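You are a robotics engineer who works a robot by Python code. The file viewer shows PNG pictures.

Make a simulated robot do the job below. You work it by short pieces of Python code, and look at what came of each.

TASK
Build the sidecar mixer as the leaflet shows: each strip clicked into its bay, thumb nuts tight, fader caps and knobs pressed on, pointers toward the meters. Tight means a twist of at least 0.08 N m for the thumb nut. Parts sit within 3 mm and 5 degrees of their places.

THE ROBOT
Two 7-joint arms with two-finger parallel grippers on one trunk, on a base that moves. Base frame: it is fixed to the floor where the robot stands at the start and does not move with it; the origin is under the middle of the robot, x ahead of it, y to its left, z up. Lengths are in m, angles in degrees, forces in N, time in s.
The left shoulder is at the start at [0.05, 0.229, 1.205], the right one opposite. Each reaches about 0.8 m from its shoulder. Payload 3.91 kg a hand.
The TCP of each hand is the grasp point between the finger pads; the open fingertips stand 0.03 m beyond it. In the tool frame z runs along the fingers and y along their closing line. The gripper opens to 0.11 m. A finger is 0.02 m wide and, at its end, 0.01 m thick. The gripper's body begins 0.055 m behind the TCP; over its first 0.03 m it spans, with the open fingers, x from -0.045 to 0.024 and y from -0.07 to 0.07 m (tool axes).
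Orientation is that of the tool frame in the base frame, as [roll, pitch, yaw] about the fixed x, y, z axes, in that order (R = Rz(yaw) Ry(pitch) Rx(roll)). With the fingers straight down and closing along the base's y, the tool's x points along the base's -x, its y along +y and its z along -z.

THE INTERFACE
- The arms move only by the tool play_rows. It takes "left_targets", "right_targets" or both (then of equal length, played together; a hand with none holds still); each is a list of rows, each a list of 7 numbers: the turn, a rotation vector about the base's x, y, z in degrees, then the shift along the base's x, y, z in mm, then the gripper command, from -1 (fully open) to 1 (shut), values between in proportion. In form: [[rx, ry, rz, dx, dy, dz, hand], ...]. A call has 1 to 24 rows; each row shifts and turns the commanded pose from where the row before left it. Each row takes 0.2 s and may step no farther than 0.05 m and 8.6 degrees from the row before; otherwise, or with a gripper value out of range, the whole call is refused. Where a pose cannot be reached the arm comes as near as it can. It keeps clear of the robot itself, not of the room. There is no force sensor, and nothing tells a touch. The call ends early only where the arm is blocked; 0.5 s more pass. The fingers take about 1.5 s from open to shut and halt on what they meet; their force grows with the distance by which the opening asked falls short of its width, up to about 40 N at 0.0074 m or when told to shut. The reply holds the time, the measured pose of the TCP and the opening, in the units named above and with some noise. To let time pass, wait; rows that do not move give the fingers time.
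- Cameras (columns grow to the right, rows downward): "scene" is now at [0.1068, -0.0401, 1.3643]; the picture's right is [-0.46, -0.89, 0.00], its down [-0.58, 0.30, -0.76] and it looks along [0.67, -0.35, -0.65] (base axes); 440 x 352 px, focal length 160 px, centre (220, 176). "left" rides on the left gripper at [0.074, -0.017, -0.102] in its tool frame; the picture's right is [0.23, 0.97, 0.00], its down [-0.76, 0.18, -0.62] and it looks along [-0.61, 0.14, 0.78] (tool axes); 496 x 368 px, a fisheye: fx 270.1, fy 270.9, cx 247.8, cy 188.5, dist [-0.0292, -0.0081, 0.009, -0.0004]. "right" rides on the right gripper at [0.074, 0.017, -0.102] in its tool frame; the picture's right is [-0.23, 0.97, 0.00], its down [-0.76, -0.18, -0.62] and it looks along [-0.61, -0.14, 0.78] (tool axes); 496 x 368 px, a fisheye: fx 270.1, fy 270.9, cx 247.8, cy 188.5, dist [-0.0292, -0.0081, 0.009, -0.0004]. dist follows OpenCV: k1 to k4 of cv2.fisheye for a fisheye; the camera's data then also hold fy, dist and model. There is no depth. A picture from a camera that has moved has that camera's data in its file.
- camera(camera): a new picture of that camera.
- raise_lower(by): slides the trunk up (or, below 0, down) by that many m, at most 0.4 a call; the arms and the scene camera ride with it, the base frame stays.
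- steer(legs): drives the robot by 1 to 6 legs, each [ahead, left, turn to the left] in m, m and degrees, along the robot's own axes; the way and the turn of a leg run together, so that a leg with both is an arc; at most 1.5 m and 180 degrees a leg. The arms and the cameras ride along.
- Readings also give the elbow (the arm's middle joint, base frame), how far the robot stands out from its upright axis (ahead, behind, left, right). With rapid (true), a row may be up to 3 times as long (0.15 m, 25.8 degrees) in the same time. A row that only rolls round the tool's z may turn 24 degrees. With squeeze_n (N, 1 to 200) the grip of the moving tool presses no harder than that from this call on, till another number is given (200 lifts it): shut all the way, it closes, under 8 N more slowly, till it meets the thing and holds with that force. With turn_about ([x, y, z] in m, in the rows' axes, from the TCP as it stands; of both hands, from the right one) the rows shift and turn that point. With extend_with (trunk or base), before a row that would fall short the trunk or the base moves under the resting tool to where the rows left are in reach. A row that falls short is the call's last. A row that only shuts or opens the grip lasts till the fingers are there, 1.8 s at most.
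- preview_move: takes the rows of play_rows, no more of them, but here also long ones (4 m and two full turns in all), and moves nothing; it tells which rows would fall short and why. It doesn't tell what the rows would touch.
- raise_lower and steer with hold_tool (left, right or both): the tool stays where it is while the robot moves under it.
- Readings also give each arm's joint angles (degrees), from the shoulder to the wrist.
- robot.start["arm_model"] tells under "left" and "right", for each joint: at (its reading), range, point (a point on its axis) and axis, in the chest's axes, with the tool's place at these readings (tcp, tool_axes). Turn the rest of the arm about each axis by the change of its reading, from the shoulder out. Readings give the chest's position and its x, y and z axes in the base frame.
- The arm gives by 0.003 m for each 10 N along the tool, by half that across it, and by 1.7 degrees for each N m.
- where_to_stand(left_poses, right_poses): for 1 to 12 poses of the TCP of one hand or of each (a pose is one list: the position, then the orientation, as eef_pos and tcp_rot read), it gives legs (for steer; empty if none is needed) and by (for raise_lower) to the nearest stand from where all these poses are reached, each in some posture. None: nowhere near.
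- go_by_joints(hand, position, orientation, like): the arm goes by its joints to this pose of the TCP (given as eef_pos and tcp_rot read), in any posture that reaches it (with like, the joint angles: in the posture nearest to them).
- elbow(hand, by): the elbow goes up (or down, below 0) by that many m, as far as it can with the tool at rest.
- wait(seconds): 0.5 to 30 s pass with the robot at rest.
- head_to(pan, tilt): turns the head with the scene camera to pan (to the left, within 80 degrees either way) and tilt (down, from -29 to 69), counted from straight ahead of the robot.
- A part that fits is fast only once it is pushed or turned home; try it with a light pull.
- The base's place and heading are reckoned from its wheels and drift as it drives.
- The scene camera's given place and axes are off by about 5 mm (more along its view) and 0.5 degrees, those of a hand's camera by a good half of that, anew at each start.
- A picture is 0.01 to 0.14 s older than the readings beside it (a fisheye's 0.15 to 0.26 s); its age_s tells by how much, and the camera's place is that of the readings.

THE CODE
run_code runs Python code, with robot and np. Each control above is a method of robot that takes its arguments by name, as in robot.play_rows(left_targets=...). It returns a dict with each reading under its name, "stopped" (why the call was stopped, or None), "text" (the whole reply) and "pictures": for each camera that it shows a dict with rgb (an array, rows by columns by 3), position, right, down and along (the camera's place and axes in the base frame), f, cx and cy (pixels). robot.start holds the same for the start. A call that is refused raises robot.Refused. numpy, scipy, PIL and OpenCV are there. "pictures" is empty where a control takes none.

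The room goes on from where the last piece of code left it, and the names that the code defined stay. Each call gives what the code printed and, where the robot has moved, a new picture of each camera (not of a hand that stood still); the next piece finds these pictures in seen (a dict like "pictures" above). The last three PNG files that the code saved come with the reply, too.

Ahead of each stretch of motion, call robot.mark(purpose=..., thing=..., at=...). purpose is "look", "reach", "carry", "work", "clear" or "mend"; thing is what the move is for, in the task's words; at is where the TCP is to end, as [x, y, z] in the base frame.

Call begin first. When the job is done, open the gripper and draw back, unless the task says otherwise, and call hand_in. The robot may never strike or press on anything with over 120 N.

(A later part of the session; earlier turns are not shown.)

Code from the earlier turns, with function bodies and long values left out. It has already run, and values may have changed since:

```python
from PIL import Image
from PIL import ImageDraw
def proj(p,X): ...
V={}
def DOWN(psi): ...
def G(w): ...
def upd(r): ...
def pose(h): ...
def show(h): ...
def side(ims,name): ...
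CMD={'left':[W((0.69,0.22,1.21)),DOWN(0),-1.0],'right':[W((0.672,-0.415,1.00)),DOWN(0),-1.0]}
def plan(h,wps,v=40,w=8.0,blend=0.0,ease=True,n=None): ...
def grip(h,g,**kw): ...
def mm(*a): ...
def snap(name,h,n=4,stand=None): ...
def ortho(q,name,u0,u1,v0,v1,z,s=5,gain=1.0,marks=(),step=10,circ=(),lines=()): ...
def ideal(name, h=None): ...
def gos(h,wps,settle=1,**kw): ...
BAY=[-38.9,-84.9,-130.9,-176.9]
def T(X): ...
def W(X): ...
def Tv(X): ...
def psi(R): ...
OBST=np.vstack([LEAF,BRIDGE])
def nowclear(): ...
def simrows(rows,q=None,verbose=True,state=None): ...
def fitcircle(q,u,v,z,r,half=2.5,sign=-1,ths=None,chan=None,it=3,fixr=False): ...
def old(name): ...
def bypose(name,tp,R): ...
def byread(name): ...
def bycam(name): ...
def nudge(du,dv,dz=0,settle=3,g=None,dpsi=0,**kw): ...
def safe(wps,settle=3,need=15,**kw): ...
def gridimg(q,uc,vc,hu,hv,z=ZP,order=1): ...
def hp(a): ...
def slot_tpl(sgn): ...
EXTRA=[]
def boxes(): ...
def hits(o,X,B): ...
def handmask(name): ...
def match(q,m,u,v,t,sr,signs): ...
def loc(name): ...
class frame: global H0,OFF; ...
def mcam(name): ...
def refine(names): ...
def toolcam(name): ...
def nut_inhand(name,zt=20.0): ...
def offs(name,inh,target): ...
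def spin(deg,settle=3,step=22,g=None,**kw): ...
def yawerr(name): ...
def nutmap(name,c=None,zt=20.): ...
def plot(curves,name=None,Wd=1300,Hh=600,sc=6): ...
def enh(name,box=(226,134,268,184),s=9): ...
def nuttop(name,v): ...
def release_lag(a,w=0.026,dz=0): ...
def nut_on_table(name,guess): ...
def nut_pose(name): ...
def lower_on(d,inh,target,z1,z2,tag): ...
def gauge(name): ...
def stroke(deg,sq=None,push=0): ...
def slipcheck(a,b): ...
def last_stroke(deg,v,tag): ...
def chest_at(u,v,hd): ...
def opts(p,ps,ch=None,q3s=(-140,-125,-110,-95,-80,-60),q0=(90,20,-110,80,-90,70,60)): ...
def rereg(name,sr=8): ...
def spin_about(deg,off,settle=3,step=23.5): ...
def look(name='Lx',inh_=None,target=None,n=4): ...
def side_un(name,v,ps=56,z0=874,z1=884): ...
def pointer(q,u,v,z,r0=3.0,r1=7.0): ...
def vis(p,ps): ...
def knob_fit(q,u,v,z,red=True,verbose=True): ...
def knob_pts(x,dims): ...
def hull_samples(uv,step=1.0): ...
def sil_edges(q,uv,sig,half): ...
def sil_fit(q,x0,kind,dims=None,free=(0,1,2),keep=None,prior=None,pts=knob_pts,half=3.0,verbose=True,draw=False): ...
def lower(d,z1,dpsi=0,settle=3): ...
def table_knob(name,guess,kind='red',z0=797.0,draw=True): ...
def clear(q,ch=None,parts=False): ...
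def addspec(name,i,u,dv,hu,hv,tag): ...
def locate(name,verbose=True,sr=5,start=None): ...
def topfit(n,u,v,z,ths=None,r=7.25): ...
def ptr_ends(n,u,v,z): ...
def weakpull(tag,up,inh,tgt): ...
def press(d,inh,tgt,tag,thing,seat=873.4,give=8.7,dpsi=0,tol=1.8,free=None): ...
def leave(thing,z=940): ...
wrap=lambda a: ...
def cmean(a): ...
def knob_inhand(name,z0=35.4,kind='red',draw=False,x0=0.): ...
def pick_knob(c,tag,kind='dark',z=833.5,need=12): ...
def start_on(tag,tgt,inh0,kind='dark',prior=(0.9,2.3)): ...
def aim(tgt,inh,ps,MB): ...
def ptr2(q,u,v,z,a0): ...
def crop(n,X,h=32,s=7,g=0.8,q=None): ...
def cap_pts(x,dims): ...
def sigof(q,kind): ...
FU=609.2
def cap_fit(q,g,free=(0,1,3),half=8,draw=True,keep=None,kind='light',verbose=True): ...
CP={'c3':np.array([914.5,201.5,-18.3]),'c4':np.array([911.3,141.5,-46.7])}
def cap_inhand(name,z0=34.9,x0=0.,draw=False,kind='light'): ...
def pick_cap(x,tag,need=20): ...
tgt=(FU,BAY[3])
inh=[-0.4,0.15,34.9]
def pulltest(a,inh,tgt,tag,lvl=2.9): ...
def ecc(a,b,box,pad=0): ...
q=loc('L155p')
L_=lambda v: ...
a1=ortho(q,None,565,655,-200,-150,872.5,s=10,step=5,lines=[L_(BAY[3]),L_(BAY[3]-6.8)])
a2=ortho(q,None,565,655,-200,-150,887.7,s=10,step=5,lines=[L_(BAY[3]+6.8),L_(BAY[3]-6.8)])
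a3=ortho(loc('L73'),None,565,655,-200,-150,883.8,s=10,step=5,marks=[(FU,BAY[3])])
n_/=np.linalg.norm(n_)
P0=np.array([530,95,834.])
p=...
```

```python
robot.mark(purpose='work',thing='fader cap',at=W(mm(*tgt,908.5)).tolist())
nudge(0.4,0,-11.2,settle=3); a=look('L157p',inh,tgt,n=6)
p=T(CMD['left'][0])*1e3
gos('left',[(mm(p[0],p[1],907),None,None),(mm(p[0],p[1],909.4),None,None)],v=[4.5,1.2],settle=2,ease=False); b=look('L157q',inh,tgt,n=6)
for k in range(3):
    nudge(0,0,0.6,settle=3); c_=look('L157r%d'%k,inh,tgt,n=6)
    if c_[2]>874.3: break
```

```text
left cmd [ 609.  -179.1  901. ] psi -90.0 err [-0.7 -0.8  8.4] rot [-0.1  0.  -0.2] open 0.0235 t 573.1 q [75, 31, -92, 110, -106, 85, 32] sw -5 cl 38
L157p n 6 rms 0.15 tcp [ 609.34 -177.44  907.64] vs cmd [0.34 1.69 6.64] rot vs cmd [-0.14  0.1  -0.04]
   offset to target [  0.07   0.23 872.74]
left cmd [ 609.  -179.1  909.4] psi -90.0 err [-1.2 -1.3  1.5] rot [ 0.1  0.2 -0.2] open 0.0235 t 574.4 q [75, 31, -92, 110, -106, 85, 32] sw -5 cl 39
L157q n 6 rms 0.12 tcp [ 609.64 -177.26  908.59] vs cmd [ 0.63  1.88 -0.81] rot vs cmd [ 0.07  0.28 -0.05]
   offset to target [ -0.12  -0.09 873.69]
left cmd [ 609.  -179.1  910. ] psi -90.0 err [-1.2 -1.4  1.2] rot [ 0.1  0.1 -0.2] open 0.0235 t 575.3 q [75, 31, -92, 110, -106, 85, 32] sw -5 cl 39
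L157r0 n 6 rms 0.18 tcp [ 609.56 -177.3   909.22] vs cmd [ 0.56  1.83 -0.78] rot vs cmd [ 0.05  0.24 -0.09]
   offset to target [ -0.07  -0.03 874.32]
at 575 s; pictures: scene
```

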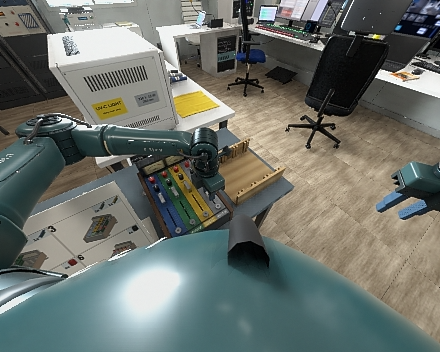

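```python
robot.mark(purpose='mend',thing='fader cap',at=W(mm(*tgt,908.5)).tolist())
nudge(0,0,7.5,settle=2); d=look('L158',inh,tgt,n=6)
assert np.hypot(d[0],d[1])<1.0
nudge(0.5*d[0],0.5*d[1],872.8-8.2-d[2],settle=3); a=look('L159p',inh,tgt,n=6)
p=T(CMD['left'][0])*1e3
gos('left',[(mm(p[0],p[1],907),None,None),(mm(p[0],p[1],909.6),None,None)],v=[4.5,1.3],settle=2,ease=False); b=look('L159q',inh,tgt,n=6)
for k in range(2):
    nudge(0,0,0.6,settle=3); c_=look('L159r%d'%k,inh,tgt,n=6)
    if c_[2]>874.3: break
```

```text
left cmd [ 609.  -179.1  917.5] psi -90.0 err [-0.2 -0.7  1.5] rot [ 0.   0.1 -0.2] open 0.0235 t 576.2 q [76, 32, -92, 111, -104, 86, 32] sw -5 cl 43
L158 n 9 rms 0.13 tcp [ 609.57 -177.28  917.09] vs cmd [ 0.56  1.85 -0.41] rot vs cmd [-0.04  0.27 -0.17]
   offset to target [ -0.06   0.   882.19]
left cmd [ 609.  -179.1  899.9] psi -90.0 err [-1.1 -1.3 10.7] rot [-0.1  0.2 -0.2] open 0.0235 t 577.7 q [74, 31, -92, 110, -106, 85, 32] sw -5 cl 37
L159p n 6 rms 0.17 tcp [ 609.67 -177.29  907.89] vs cmd [0.69 1.84 7.98] rot vs cmd [-0.12  0.26 -0.05]
   offset to target [ -0.16   0.06 872.99]
left cmd [ 609.  -179.1  909.6] psi -90.0 err [-0.8 -2.3  1.8] rot [-0.2  0.2 -0.2] open 0.0235 t 579.0 q [75, 32, -92, 111, -106, 85, 32] sw -5 cl 39
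L159q n 6 rms 0.16 tcp [ 609.37 -177.61  908.7 ] vs cmd [ 0.39  1.52 -0.9 ] rot vs cmd [-0.24  0.3  -0.06]
   offset to target [  0.16   0.46 873.8 ]
left cmd [ 609.  -179.1  910.2] psi -90.0 err [-0.9 -2.4  1.2] rot [-0.1  0.1 -0.2] open 0.0235 t 579.9 q [75, 31, -92, 110, -106, 85, 32] sw -5 cl 39
L159r0 n 6 rms 0.17 tcp [ 609.33 -177.67  908.69] vs cmd [ 0.34  1.46 -1.51] rot vs cmd [-0.15  0.22 -0.04]
   offset to target [  0.16   0.46 873.79]
left cmd [ 609.  -179.1  910.8] psi -90.0 err [-0.9 -2.4  0.6] rot [-0.1  0.1 -0.2] open 0.0235 t 580.8 q [75, 31, -92, 110, -106, 85, 32] sw -5 cl 39
L159r1 n 6 rms 0.14 tcp [ 609.32 -177.66  908.7 ] vs cmd [ 0.34  1.47 -2.1 ] rot vs cmd [-0.15  0.22 -0.07]
   offset to target [  0.17   0.45 873.8 ]
at 581 s; pictures: scene
```

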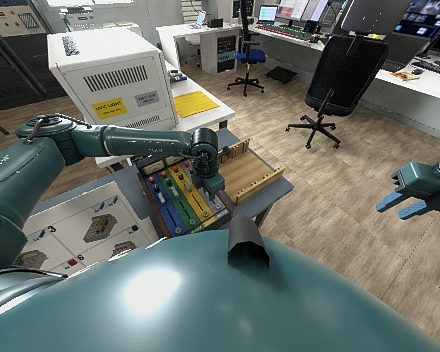

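```python
EXTRA.append(((FU-12,BAY[3]-7,872),(FU+12,BAY[3]+7,889)))
def leave_cap(z=945,need=8):
    p=T(CMD['left'][0])*1e3; robot.mark(purpose='clear',thing='fader cap',at=W(mm(p[0],p[1],z)).tolist())
    nudge(0,0,-1.2,settle=0,quiet=True); grip('left',G(0.033),quiet=True)
    safe([(mm(p[0],p[1],z),None,None)],v=15,settle=0,ease=False,quiet=True,need=need)
leave_cap()
g=CP['c2']; robot.mark(purpose='reach',thing='fader cap',at=W(mm(*g[:2],833)).tolist())
wps=[(mm(690,-100,960),DOWN(-96),G(0.039)),(mm(772,35,960),DOWN(-104),None),(mm(812,200,945),DOWN(-120),None),(mm(810,305,905),DOWN(-133),None),(mm(*g[:2],872),DOWN(g[2]-90),None)]
safe(wps,v=[35,42,44,35,20],w=8.4,blend=0.8,need=22)
snap('L160','left',6); x,im=cap_fit(ideal('L160'),(*g[:2],798,g[2])); im.save('b.png')
assert np.linalg.norm(x[:2]-g[:2])<5
inh,ya,y=pick_cap(x,'L161',need=20); print(inh,ya)
```

```text
sim 3 rows: min clear 44 (fore) at row 0; end sw -5 q [78, 32, -90, 113, -102, 88, 33]; max ik err 0.0000
sim 17 rows: min clear 31 (fing) at row 6; end sw 28 q [72, 112, -106, 103, -91, 56, -103]; max ik err 0.0000
left cmd [807.9 316.7 872. ] psi -136.3 err [-1.6 -0.1  2.2] rot [ 0.1 -0.1  0.3] open 0.0397 t 586.8 q [72, 112, -106, 104, -91, 57, -103] sw 27 cl 49
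   sil [807.76 314.98 798.   -49.31  23.6   13.6   15.2 ] res 0.16 n 123
sim 5 rows: min clear 36 (fore) at row 4; end sw 33 q [71, 107, -113, 99, -91, 49, -105]; max ik err 0.0000
left cmd [807.8 315.  833. ] psi -139.3 err [-0.3 -1.1  1.6] rot [ 0.1 -0.1  0.3] open 0.0397 t 588.3 q [70, 107, -112, 100, -91, 49, -105] sw 33 cl 37
   sil [ -0.07  -0.18 -34.62  89.99  23.6   13.6   15.2 ] res 0.22 n 152
left cmd [807.8 315.  833. ] psi -139.3 err [-0.3 -1.1  1.6] rot [ 0.1 -0.1  0.3] open 0.0234 t 589.1 q [70, 107, -112, 100, -91, 49, -105] sw 33 cl 37
   sil [ -0.37  -0.1  -34.9   89.99  23.6   13.6   15.2 ] res 0.20 n 64
[np.float64(-0.3669810344478383), 0.15, 34.9] -0.013537568629118368
at 589 s; pictures: scene, left, b.png, a.png
```

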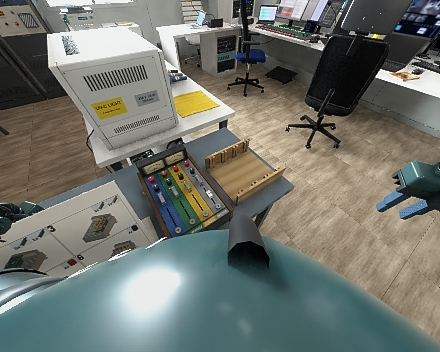

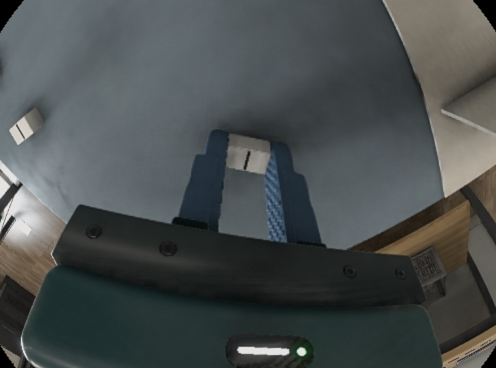

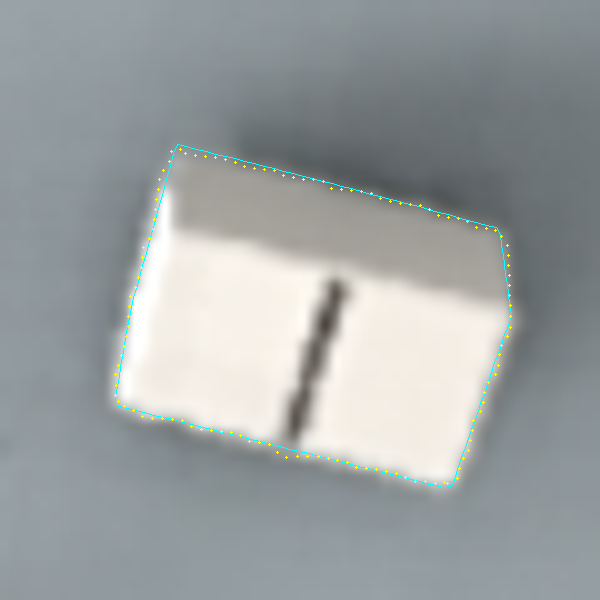

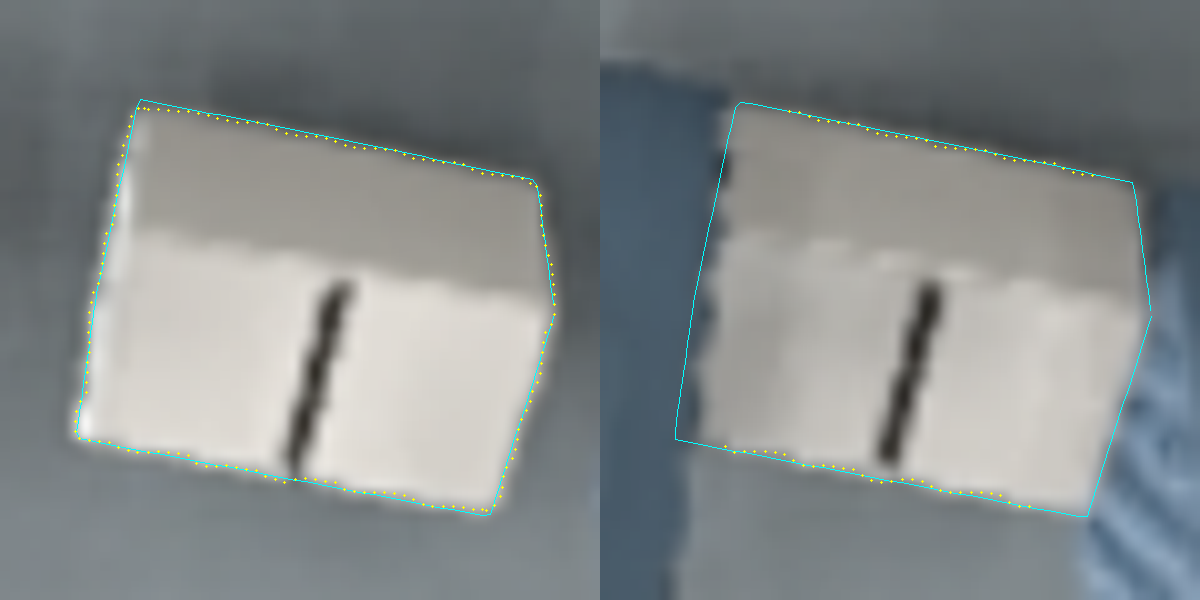

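```python
ps=-90.0; tgt=(FU,BAY[2]); MB=np.array([0.7,2.3]); inh=[inh[0]-0.28,0.0,34.9]
robot.mark(purpose='carry',thing='fader cap',at=W(mm(*tgt,909)).tolist())
wps=[(mm(810,308,885),DOWN(-135),None),(mm(810,190,945),DOWN(-118),None),(mm(768,35,960),DOWN(-104),None),(mm(700,-90,962),DOWN(-94),None),(mm(616,-130,950),DOWN(ps),None),(mm(*aim(tgt,inh,ps,MB),925.0),DOWN(ps),None)]
rows,end=plan('left',wps+[(mm(FU,BAY[2]-2,905),None,None)],v=[25,44,44,42,35,15,10],w=8.4,blend=0.8); o=simrows(rows); print([(round(x[0]),x[1],int(x[4][2])) for x in o])
```

```text
sim 20 rows: min clear 20 (fore) at row 19; end sw -5 q [73, 39, -92, 120, -108, 85, 33]; max ik err 0.0000
[(41, 'fore', -109), (50, 'fore', -105), (60, 'fore', -101), (70, 'fore', -97), (79, 'fore', -93), (85, 'fore', -90), (80, 'body', -89), (68, 'body', -88), (57, 'body', -87), (38, 'fing', -87), (33, 'body', -87), (52, 'body', -87), (66, 'upper', -87), (62, 'upper', -87), (55, 'fore', -88), (46, 'fore', -89), (37, 'fore', -90), (29, 'fore', -91), (23, 'fore', -92), (20, 'fore', -92)]
at 589 s; pictures: none, as the robot has not moved
```

```python
safe(wps,v=[25,44,44,42,35,15],w=8.4,blend=0.8,need=15)
def cap_on(tag,tgt,inh,prior=(0.7,2.1)):
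    look(tag,n=8); i2,ya,im=cap_inhand(tag,draw=True,x0=inh[0]+.3); d=offs(tag,inh,tgt); print(d,'yaw',ya+psi(V[tag][0]['loc'][1])+90)
    side([im,ortho(loc(tag),None,560,660,-200,-15,883.8,s=6,step=10,marks=[(FU,v) for v in BAY])],'a.png')
    assert np.abs(d[:2]).max()<3.5 and 886<d[2]<894 and len(V[tag][0]['obs'])>=4
    b=Tv(V[tag][0]['loc'][0]-V[tag][0]['cmd'][0])[:2]*1e3; d[:2]+=0.5*(b-prior)
    lower(d,880.5); return look(tag+'b',inh,tgt,n=8)
d=cap_on('L162',tgt,inh)
```

```text
sim 18 rows: min clear 33 (fore) at row 17; end sw -5 q [75, 40, -91, 121, -106, 87, 34]; max ik err 0.0000
left cmd [ 608.5 -133.8  925. ] psi -90.0 err [-2.3 -1.7  2.5] rot [ 0.1 -0.  -0.4] open 0.0234 t 593.4 q [76, 39, -93, 120, -105, 86, 35] sw -4 cl 38
L162 n 18 rms 0.19 tcp [ 607.77 -133.2   924.51] vs cmd [-0.73  0.65 -0.49] rot vs cmd [ 0.08  0.08 -0.07]
   sil [ -0.2   -0.1  -34.9   90.01  23.6   13.6   15.2 ] res 0.20 n 64
[  1.48020324   1.60306414 889.61517449] yaw -0.05931518883458864
left cmd [ 609.3 -133.   915.9] psi -90.0 err [-2.  -2.7  0.7] rot [ 0.1 -0.  -0.4] open 0.0234 t 594.9 q [75, 39, -93, 120, -106, 85, 34] sw -3 cl 32
L162b n 16 rms 0.17 tcp [ 609.09 -131.92  914.81] vs cmd [-0.17  1.05 -1.08] rot vs cmd [ 0.11  0.08 -0.05]
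   offset to target [  0.16   0.3  879.91]
at 595 s; pictures: scene, left, a.png
```

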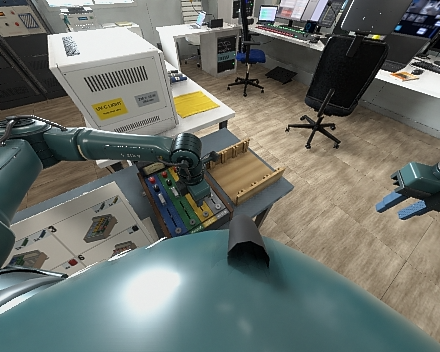

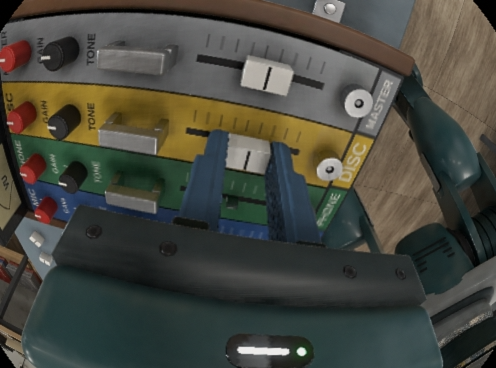

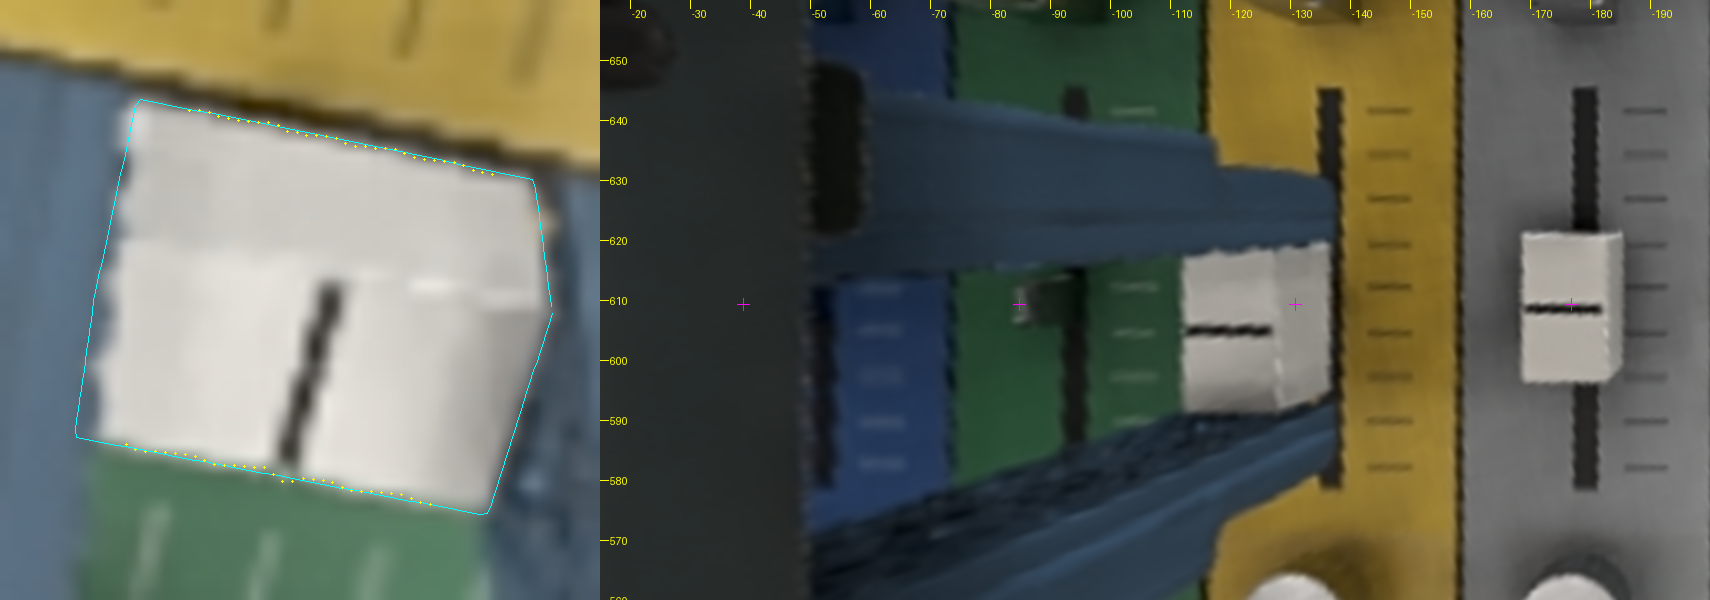

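```python
def cap_press(d,inh,tgt,tag,free):
    robot.mark(purpose='work',thing='fader cap',at=W(mm(*tgt,908.5)).tolist())
    nudge(0.7*d[0],0.7*d[1],872.9-8.2-d[2],settle=3); a=look(tag+'p',inh,tgt,n=6)
    if a[2]>874.2: print('not down'); return False
    p=T(CMD['left'][0])*1e3; z=a[2]+inh[2]+0.85-free+0.45
    gos('left',[(mm(p[0],p[1],z-2.6),None,None),(mm(p[0],p[1],z),None,None)],v=[4.5,1.3],settle=2,ease=False); b=look(tag+'q',inh,tgt,n=6)
    nudge(0,0,0.6,settle=3); c_=look(tag+'r',inh,tgt,n=6); print('   rose by %.2f, then %.2f'%(b[2]-a[2],c_[2]-b[2]))
    return b[2]-a[2]<1.15 and c_[2]-b[2]<0.2
print(cap_press(d,inh,tgt,'L163',free=-0.8))
```

```text
left cmd [ 609.4 -132.8  900.7] psi -90.0 err [-1.5 -1.9  8.4] rot [-0.  -0.1 -0.4] open 0.0234 t 596.4 q [74, 39, -94, 119, -108, 84, 34] sw -3 cl 27
L163p n 15 rms 0.17 tcp [ 609.21 -131.97  908.13] vs cmd [-0.17  0.79  7.46] rot vs cmd [-0.01 -0.01 -0.13]
   offset to target [ -0.01   0.43 873.23]
left cmd [ 609.4 -132.8  910.2] psi -90.0 err [-2.  -1.5  0.4] rot [ 0.2 -0.  -0.3] open 0.0234 t 597.7 q [74, 39, -94, 120, -107, 84, 34] sw -4 cl 27
L163q n 15 rms 0.17 tcp [ 609.25 -131.68  908.89] vs cmd [-0.13  1.08 -1.34] rot vs cmd [ 0.16  0.07 -0.09]
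   offset to target [ -0.     0.03 873.99]
left cmd [ 609.4 -132.8  910.8] psi -90.0 err [-2.  -1.5 -0.2] rot [ 0.2 -0.  -0.3] open 0.0234 t 598.6 q [74, 39, -94, 120, -107, 84, 34] sw -4 cl 27
L163r n 15 rms 0.17 tcp [ 609.26 -131.67  908.89] vs cmd [-0.12  1.09 -1.94] rot vs cmd [ 0.15  0.08 -0.08]
   offset to target [ -0.01   0.03 873.99]
   rose by 0.76, then 0.00
True
at 599 s; pictures: scene, left
```

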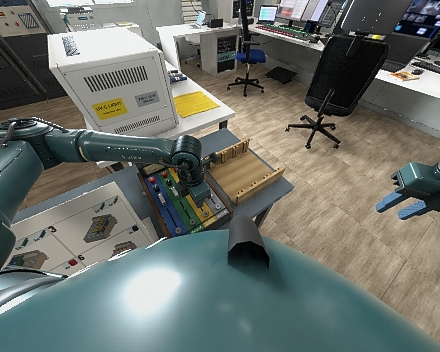

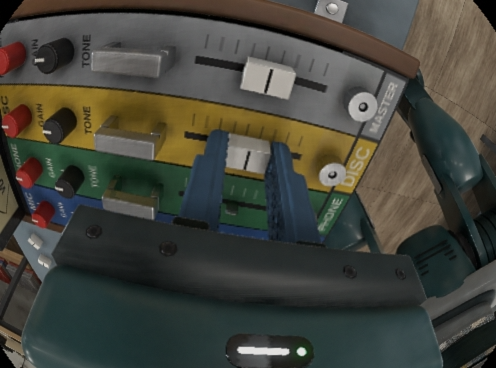

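```python
EXTRA.append(((FU-12,BAY[2]-7,872),(FU+12,BAY[2]+7,889)))
leave_cap()
g=CP['c3']; robot.mark(purpose='reach',thing='fader cap',at=W(mm(*g[:2],833)).tolist())
r=upd(robot.elbow(hand='left',by=0.10)); show('left'); print(nowclear(),r['stopped'])
p_,R_=pose('left'); print('tool moved',Tv(p_-CMD['left'][0])*1e3)
wps=[(mm(695,-85,960),DOWN(-94),G(0.039)),(mm(778,35,960),DOWN(-99),None),(mm(905,190,915),DOWN(-106),None),(mm(*g[:2],872),DOWN(g[2]-90),None)]
safe(wps,v=[35,42,42,20],w=8.4,blend=0.8,need=20)
snap('L164','left',6); x,im=cap_fit(ideal('L164'),(*g[:2],798,g[2])); im.save('b.png')
assert np.linalg.norm(x[:2]-g[:2])<5
inh,ya,y=pick_cap(x,'L165',need=20); print(inh,ya)
```

```text
sim 3 rows: min clear 34 (fore) at row 0; end sw -4 q [78, 40, -91, 122, -103, 88, 35]; max ik err 0.0000
left T [ 608.6 -133.   947.8] rot [180.    0.  -89.8] open 0.0334 q [102.3, 34.9, -116.9, 122.1, -91.8, 68.0, 37.6] elb [ 760.   98. 1251.] t 602.1 stop None
(np.float64(19.016907291829646), np.float64(95.74077581119286)) None
tool moved [-0.73413832 -0.25126097  2.8       ]
sim 15 rows: min clear 31 (fing) at row 5; end sw 23 q [105, 85, -133, 84, -85, 62, -69]; max ik err 0.0000
left cmd [914.5 201.5 872. ] psi -108.3 err [-1.3 -0.2  0.8] rot [-0.1  0.1  0.1] open 0.0392 t 605.7 q [97, 86, -124, 85, -87, 63, -68] sw 21 cl 86
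   sil [916.3  201.21 798.   -18.7   23.6   13.6   15.2 ] res 0.19 n 122
sim 5 rows: min clear 83 (upper) at row 4; end sw 29 q [91, 81, -127, 79, -82, 55, -71]; max ik err 0.0000
left cmd [916.3 201.2 833. ] psi -108.7 err [-1.5 -0.3  3. ] rot [0.1 0.1 0. ] open 0.0392 t 607.2 q [91, 82, -126, 80, -83, 56, -71] sw 29 cl 83
   sil [  0.58  -0.45 -36.01  90.06  23.6   13.6   15.2 ] res 0.18 n 151
left cmd [916.3 201.2 833. ] psi -108.7 err [-1.5 -0.3  3. ] rot [0.1 0.1 0. ] open 0.0236 t 608.0 q [91, 82, -126, 80, -83, 56, -70] sw 29 cl 83
   sil [  1.12  -0.1  -34.9   90.03  23.6   13.6   15.2 ] res 0.31 n 64
[np.float64(1.123262780983184), 0.15, 34.9] 0.025078729413237966
at 608 s; pictures: scene, left, b.png, a.png
```

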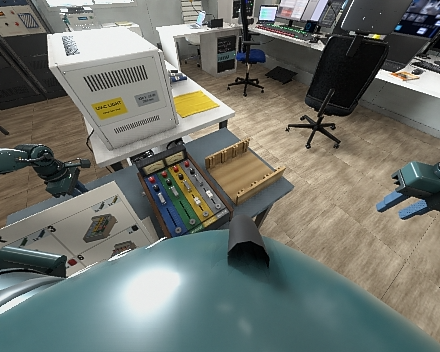

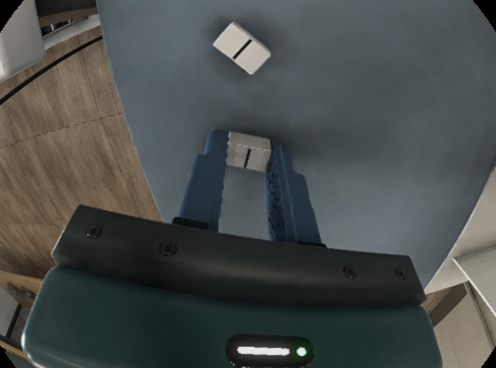

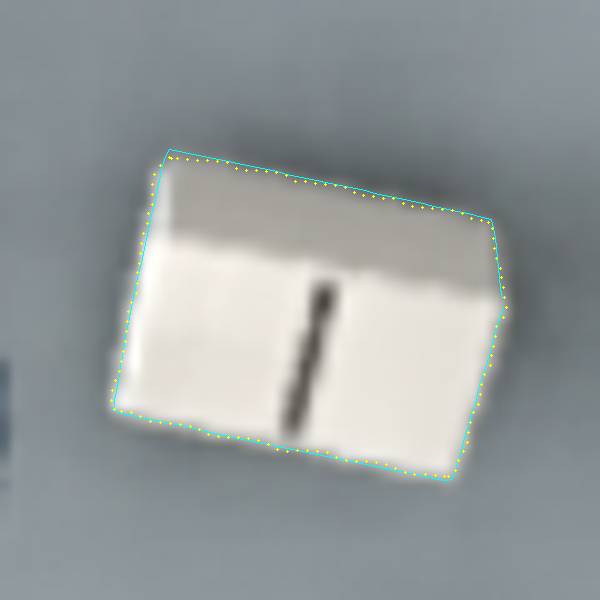

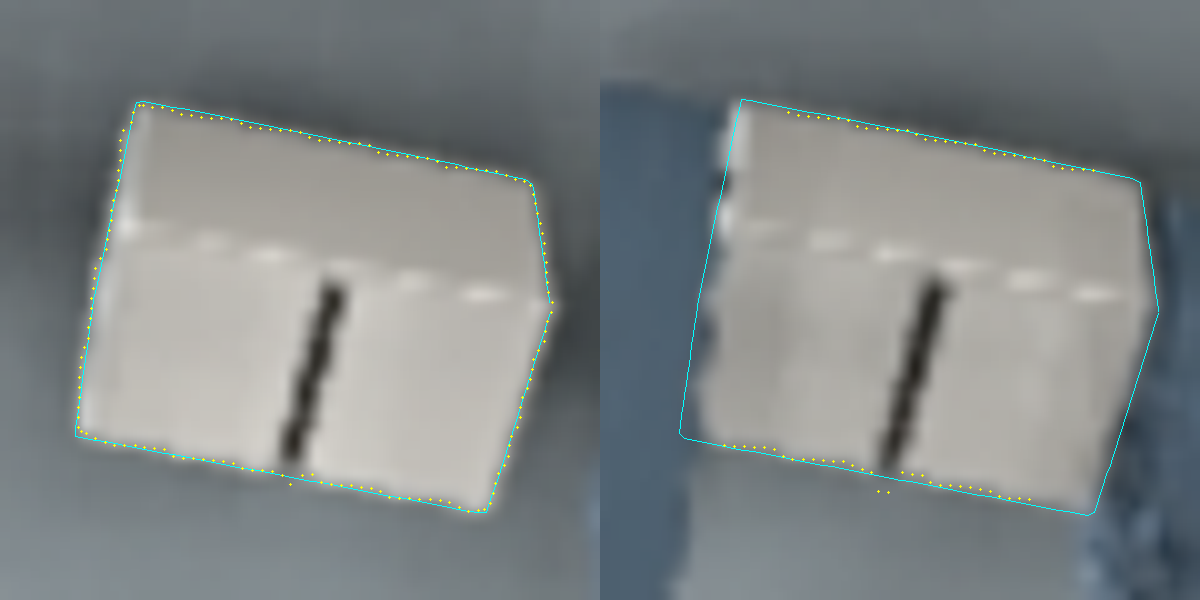

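```python
ps=-90.0; tgt=(FU,BAY[0]); MB=np.array([0.8,1.8]); inh=[0.38,0.0,35.7]
wps=[(mm(912,195,885),DOWN(-107),None),(mm(840,110,950),DOWN(-102),None),(mm(765,15,960),DOWN(-97),None),(mm(695,-55,960),DOWN(-92),None),(mm(616,-46,948),DOWN(ps),None),(mm(*aim(tgt,inh,ps,MB),926.0),DOWN(ps),None)]
rows,end=plan('left',wps+[(mm(FU,BAY[0]-1.5,907),None,None)],v=[25,42,42,38,30,14,10],w=8.4,blend=0.8); o=simrows(rows); print([(round(x[0]),x[1],int(x[4][2])) for x in o])
print(OBST[(OBST[:,1]<0.04)&(OBST[:,1]>0.0)&(OBST[:,2]>0.95)][[0,1,-2,-1]])
# leaflet edge seen from bay 1 (TONE) views: overlay the model edge
for n,nm in (('L146r','a.png'),('L127r','b.png')):
    q=loc(n); im=Image.fromarray(np.asarray(q['rgb']).astype(np.uint8)).resize((992,736),Image.BICUBIC); D=ImageDraw.Draw(im)
    for dv,col in ((0,(255,0,255)),(-8,(0,255,255))):
        P=np.array([(510+146*s,25+dv,797+267*s) for s in np.linspace(0,1,40)]); uv=(proj(q,W(P/1e3))+.5)*2
        for a_ in uv: D.ellipse([a_[0]-1,a_[1]-1,a_[0]+1,a_[1]+1],fill=col)
    im.save(nm)
```

```text
sim 18 rows: min clear 20 (body) at row 16; end sw 14 q [93, 52, -119, 135, -108, 70, 38]; max ik err 0.0000
[(84, 'upper', -125), (86, 'upper', -123), (87, 'upper', -121), (88, 'upper', -119), (89, 'upper', -118), (92, 'upper', -117), (68, 'fing', -116), (37, 'fing', -116), (37, 'fing', -116), (26, 'body', -115), (38, 'body', -115), (32, 'body', -114), (29, 'body', -115), (26, 'body', -115), (22, 'body', -117), (21, 'body', -118), (20, 'body', -119), (20, 'body', -119)]
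[[0.59370667 0.025      0.95008   ]
 [0.59565333 0.025      0.95364   ]
 [0.65405333 0.03708491 1.06044   ]
 [0.656      0.03708491 1.064     ]]
at 608 s; pictures: a.png, b.png
```

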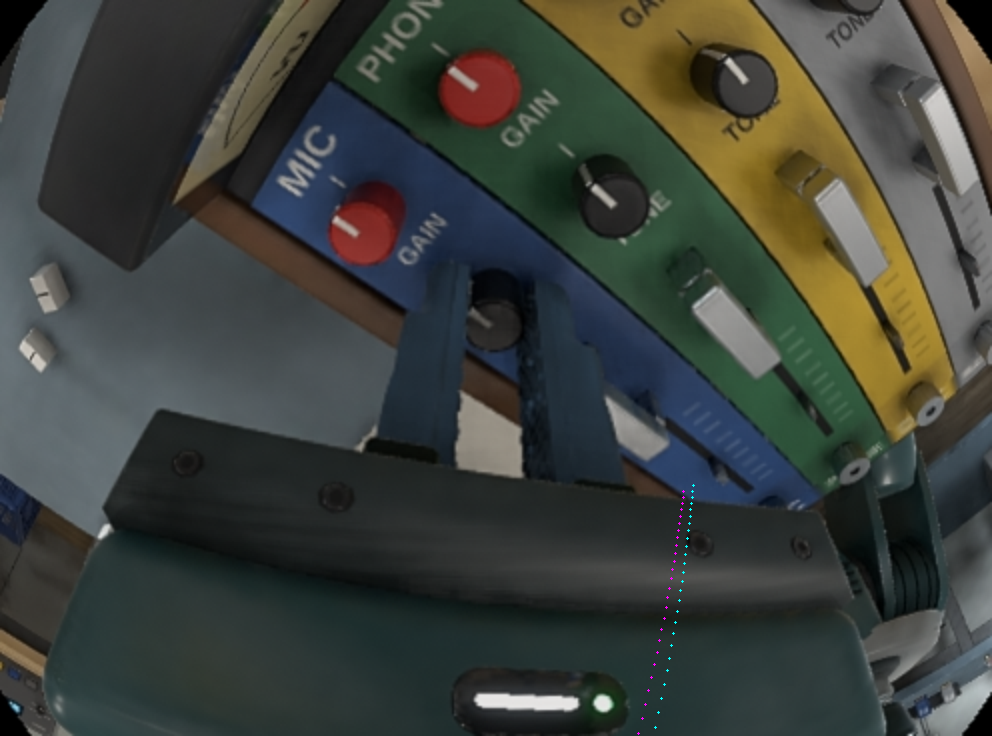

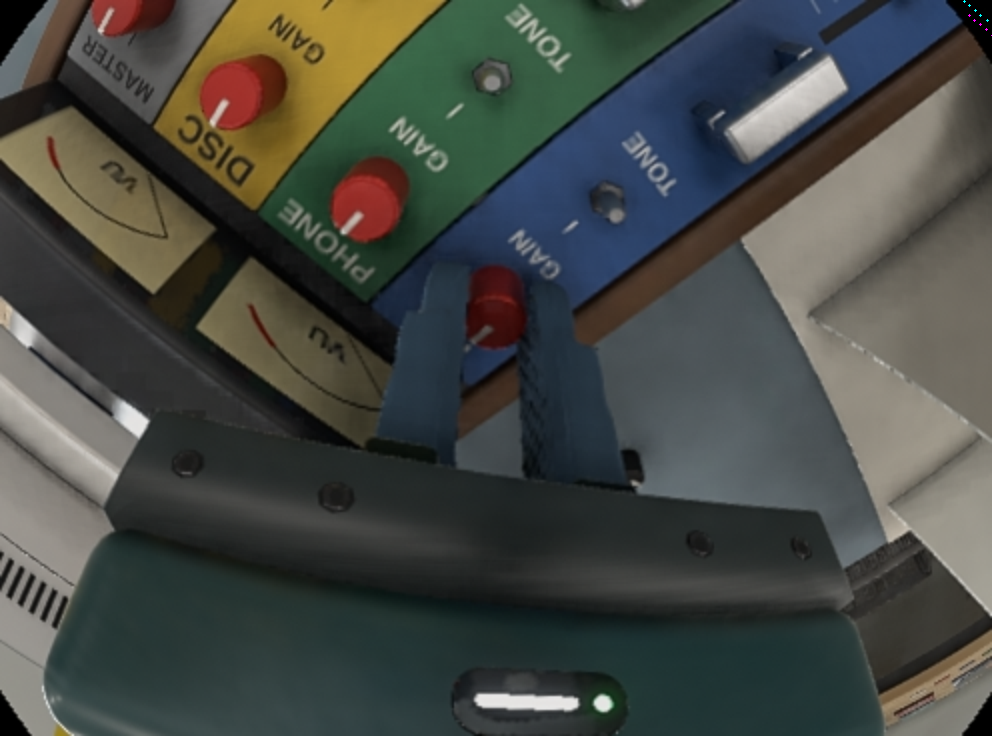

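```python
robot.mark(purpose='carry',thing='fader cap',at=W(mm(*tgt,909)).tolist())
safe(wps,v=[25,42,42,38,30,14],w=8.4,blend=0.8,need=15)
o=simrows([[0,0,0,0,0,-6,1]]*3)
assert min(x[0] for x in o)>12
d=cap_on('L166',tgt,inh,prior=(0.6,1.7))
```

```text
sim 17 rows: min clear 20 (body) at row 16; end sw 13 q [96, 53, -118, 137, -105, 72, 38]; max ik err 0.0000
left cmd [608.4 -40.3 926. ] psi -90.0 err [-1.8 -0.6  2.2] rot [ 0.   0.1 -0.3] open 0.0236 t 612.1 q [93, 54, -114, 138, -105, 74, 37] sw 11 cl 21
sim 3 rows: min clear 20 (body) at row 0; end sw 11 q [91, 53, -116, 136, -109, 72, 38]; max ik err 0.0000
L166 n 20 rms 0.15 tcp [608.04 -38.28 926.79] vs cmd [-0.36  2.04  0.79] rot vs cmd [0.23 0.14 0.09]
   sil [  1.27  -0.1  -34.9   90.03  23.6   13.6   15.2 ] res 0.21 n 64
[  1.24940633  -0.38869918 891.08656606] yaw 0.12003989399211434
left cmd [609.2 -40.5 915.4] psi -90.0 err [-1.4 -1.   1.8] rot [ 0.   0.1 -0.3] open 0.0236 t 613.6 q [92, 53, -115, 136, -107, 73, 37] sw 11 cl 22
L166b n 20 rms 0.17 tcp [609.01 -39.22 916.15] vs cmd [-0.16  1.32  0.73] rot vs cmd [0.43 0.2  0.06]
   offset to target [  0.32   0.43 880.45]
at 614 s; pictures: scene, left, a.png
```

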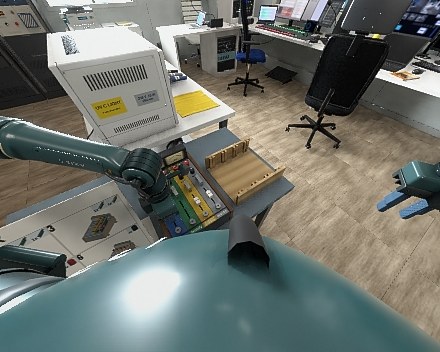

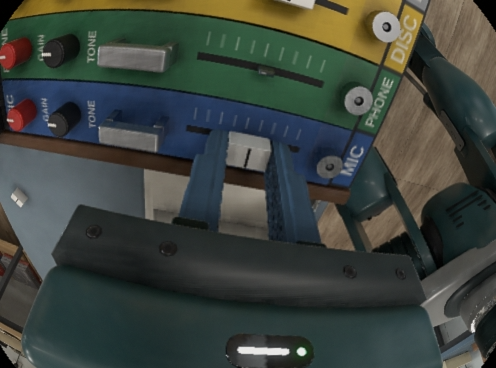

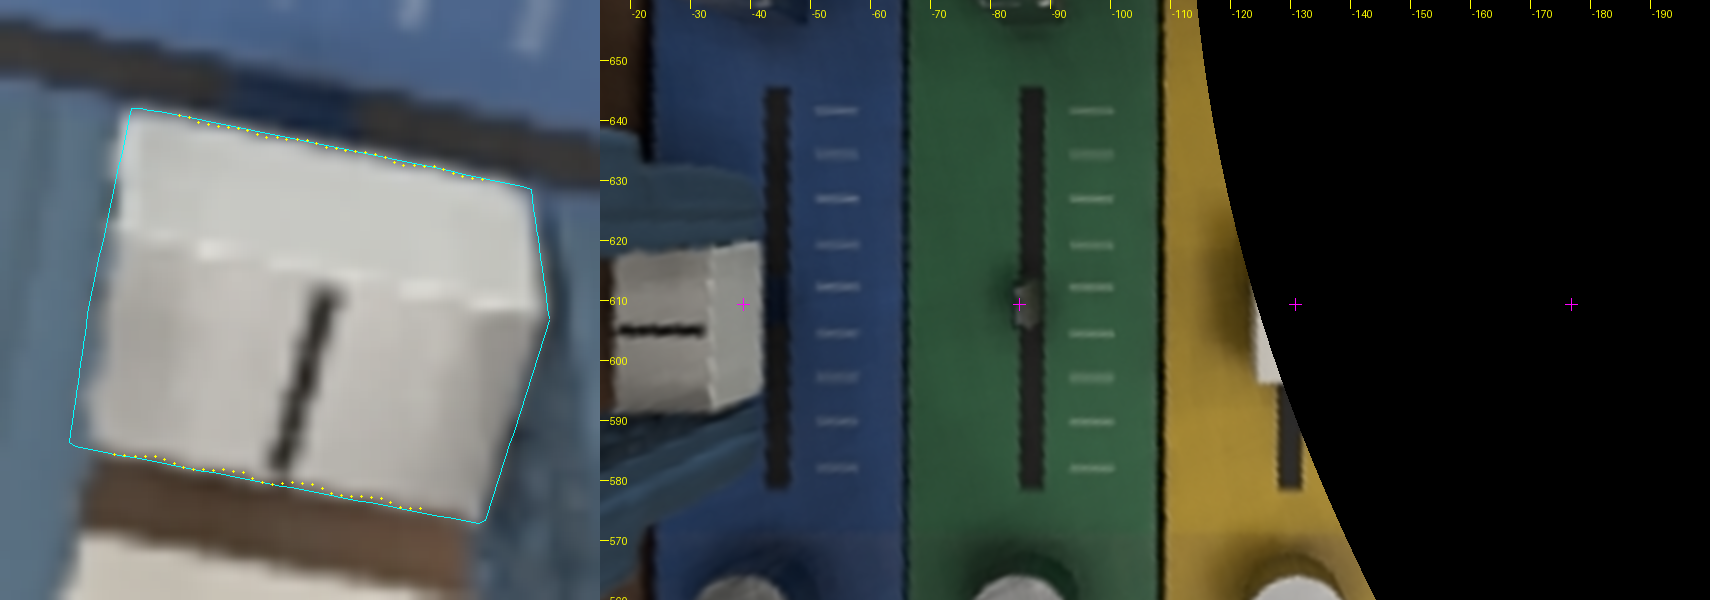

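```python
print(cap_press(d,inh,tgt,'L167',free=0.5))
```

```text
left cmd [609.4 -40.2 899.7] psi -90.0 err [-0.7 -1.2 11.9] rot [ 0.1 -0.1 -0.2] open 0.0236 t 615.1 q [91, 53, -115, 136, -108, 73, 37] sw 11 cl 21
L167p n 17 rms 0.22 tcp [609.42 -38.78 909.1 ] vs cmd [0.02 1.46 9.43] rot vs cmd [ 0.32 -0.07  0.03]
   offset to target [ -0.26   0.06 873.4 ]
left cmd [609.4 -40.2 909.9] psi -90.0 err [-1.4 -0.9  1.3] rot [ 0.   0.1 -0.3] open 0.0236 t 616.4 q [91, 54, -115, 136, -108, 73, 37] sw 11 cl 22
L167q n 17 rms 0.19 tcp [609.3  -38.88 909.87] vs cmd [-0.09  1.36 -0.03] rot vs cmd [0.18 0.15 0.06]
   offset to target [ -0.01   0.25 874.17]
left cmd [609.4 -40.2 910.5] psi -90.0 err [-1.5 -0.9  0.7] rot [ 0.1  0.1 -0.3] open 0.0236 t 617.3 q [91, 53, -115, 136, -108, 73, 37] sw 11 cl 22
L167r n 17 rms 0.19 tcp [609.29 -38.95 909.88] vs cmd [-0.11  1.29 -0.62] rot vs cmd [0.29 0.14 0.08]
   offset to target [ -0.     0.25 874.18]
   rose by 0.77, then 0.01
True
at 617 s; pictures: scene, left
```

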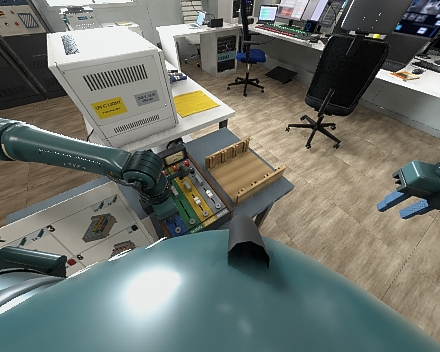

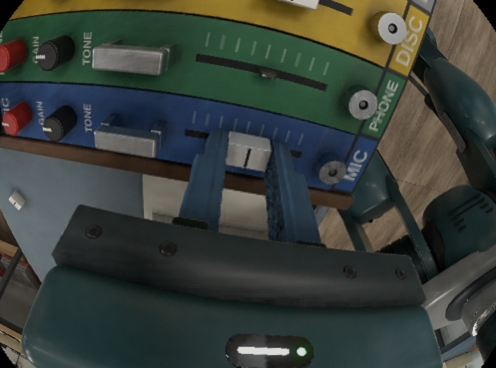

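```python
EXTRA.append(((FU-12,BAY[0]-7,872),(FU+12,BAY[0]+7,889)))
leave_cap()
g=CP['c4']; robot.mark(purpose='reach',thing='fader cap',at=W(mm(*g[:2],833)).tolist())
wps=[(mm(690,-48,960),DOWN(-96),G(0.039)),(mm(772,25,960),DOWN(-108),None),(mm(850,95,948),DOWN(-120),None),(mm(905,137,908),DOWN(-132),None),(mm(*g[:2],872),DOWN(g[2]-90),None)]
safe(wps,v=[32,40,42,38,20],w=8.4,blend=0.8,need=15)
snap('L168','left',6); x,im=cap_fit(ideal('L168'),(*g[:2],798,g[2])); im.save('b.png')
assert np.linalg.norm(x[:2]-g[:2])<5
inh,ya,y=pick_cap(x,'L169',need=12); print(inh,ya)
```

```text
sim 3 rows: min clear 20 (body) at row 2; end sw 10 q [95, 55, -112, 138, -101, 76, 36]; max ik err 0.0000
sim 13 rows: min clear 19 (body) at row 3; end sw 21 q [92, 79, -119, 85, -87, 63, -89]; max ik err 0.0000
left cmd [911.3 141.5 872. ] psi -136.7 err [-1.3  0.2  2.5] rot [0.2 0.1 0.1] open 0.0391 t 622.5 q [88, 80, -115, 86, -88, 64, -88] sw 20 cl 67
   sil [912.82 139.6  798.   -46.81  23.6   13.6   15.2 ] res 0.16 n 123
sim 5 rows: min clear 57 (cam) at row 4; end sw 26 q [83, 75, -117, 80, -86, 56, -90]; max ik err 0.0000
left cmd [912.8 139.6 833. ] psi -136.8 err [-0.6  0.1  3.6] rot [ 0.1 -0.  -0. ] open 0.0391 t 624.0 q [82, 76, -116, 81, -87, 57, -90] sw 25 cl 56
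   sil [ -1.32  -1.58 -36.94  90.03  23.6   13.6   15.2 ] res 0.20 n 150
left cmd [912.8 139.6 833. ] psi -136.8 err [-0.5  0.3  3.6] rot [ 0.1 -0.  -0. ] open 0.0235 t 624.8 q [82, 76, -116, 81, -87, 57, -90] sw 25 cl 57
   sil [  0.22  -0.1  -34.9   90.07  23.6   13.6   15.2 ] res 0.36 n 64
[np.float64(0.22353099674461013), 0.15, 34.9] 0.06991273247933805
at 625 s; pictures: scene, left, b.png, a.png
```

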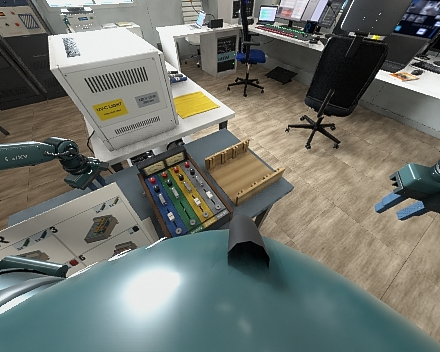

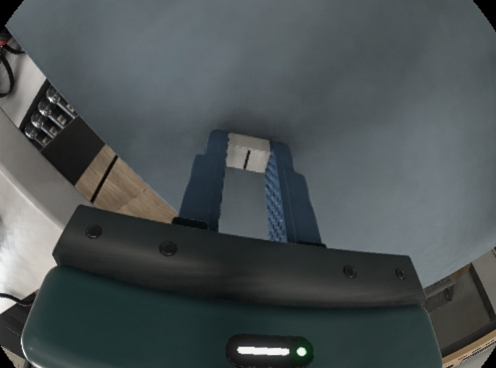

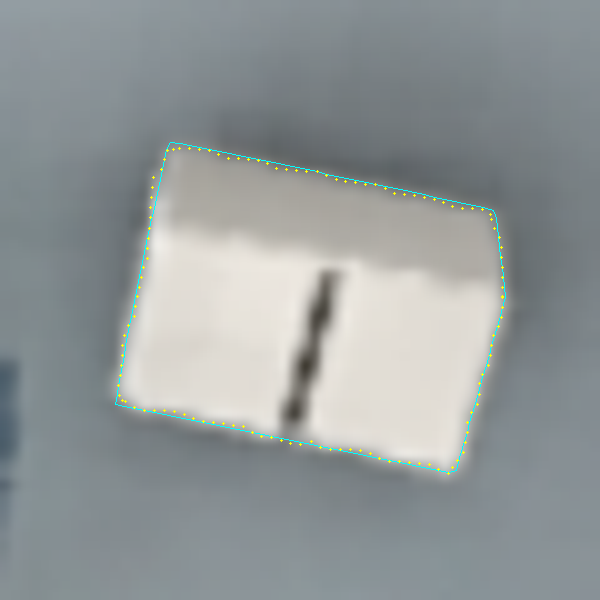

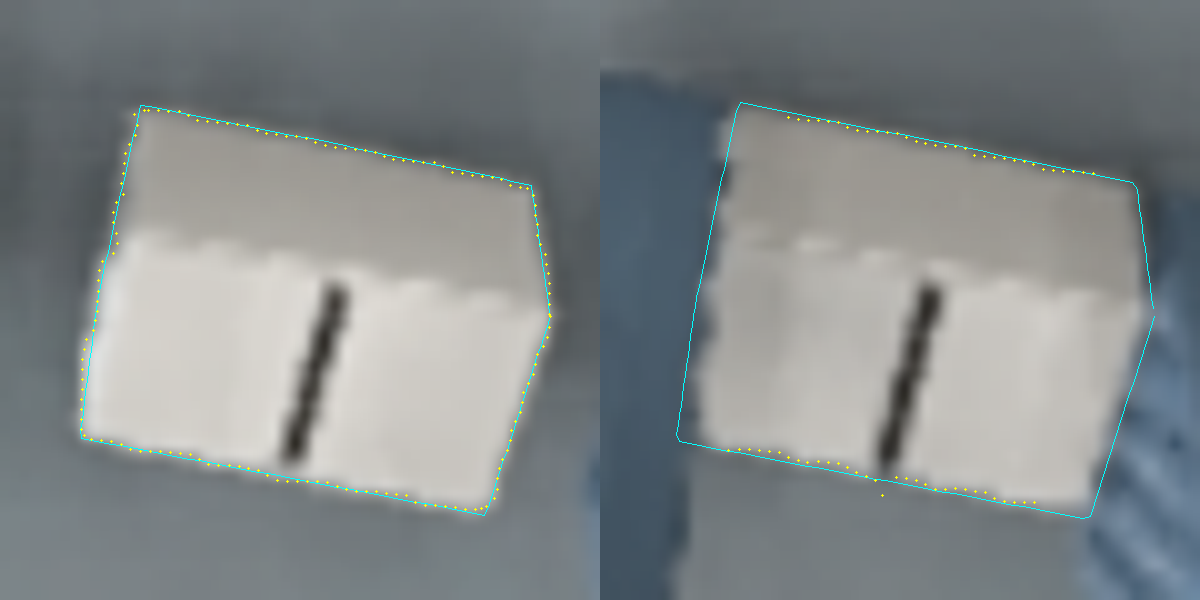

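```python
ps=-90.0; tgt=(FU,BAY[1]); MB=np.array([-0.1,1.4]); inh=[-1.0,0.0,36.6]
robot.mark(purpose='carry',thing='fader cap',at=W(mm(*tgt,910)).tolist())
wps=[(mm(908,136,885),DOWN(-133),None),(mm(835,85,952),DOWN(-120),None),(mm(765,5,962),DOWN(-106),None),(mm(690,-70,962),DOWN(-95),None),(mm(616,-87,950),DOWN(ps),None),(mm(*aim(tgt,inh,ps,MB),926.0),DOWN(ps),None)]
safe(wps,v=[25,42,42,38,30,14],w=8.4,blend=0.8,need=15)
o=simrows([[0,0,0,0,0,-6,1]]*3)
assert min(x[0] for x in o)>12
d=cap_on('L170',tgt,inh,prior=(0.0,1.4))
```

```text
sim 16 rows: min clear 26 (fing) at row 7; end sw 9 q [89, 46, -109, 129, -104, 75, 37]; max ik err 0.0000
left cmd [609.3 -87.3 926. ] psi -90.0 err [-0.7 -0.2  0.9] rot [-0.2  0.1 -0.2] open 0.0235 t 628.7 q [94, 45, -113, 130, -102, 72, 38] sw 12 cl 52
sim 3 rows: min clear 38 (fore) at row 2; end sw 12 q [91, 44, -115, 128, -105, 71, 38]; max ik err 0.0000
L170 n 20 rms 0.23 tcp [610.13 -83.41 925.24] vs cmd [ 0.83  3.89 -0.76] rot vs cmd [-0.23  0.11  0.07]
   sil [  0.43  -0.1  -34.9   90.05  23.6   13.6   15.2 ] res 0.35 n 64
[ -0.85676529  -2.34628188 888.64130919] yaw 0.12140513693671551
left cmd [608.9 -88.4 917.9] psi -90.0 err [-1.2 -0.7  0. ] rot [-0.2  0.1 -0.2] open 0.0235 t 630.0 q [92, 44, -114, 129, -103, 72, 38] sw 12 cl 46
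L170b n 20 rms 0.20 tcp [609.51 -85.06 916.8 ] vs cmd [ 0.65  3.34 -1.06] rot vs cmd [-0.23  0.1   0.06]
   offset to target [ -0.25  -0.69 880.2 ]
at 630 s; pictures: scene, left, a.png
```

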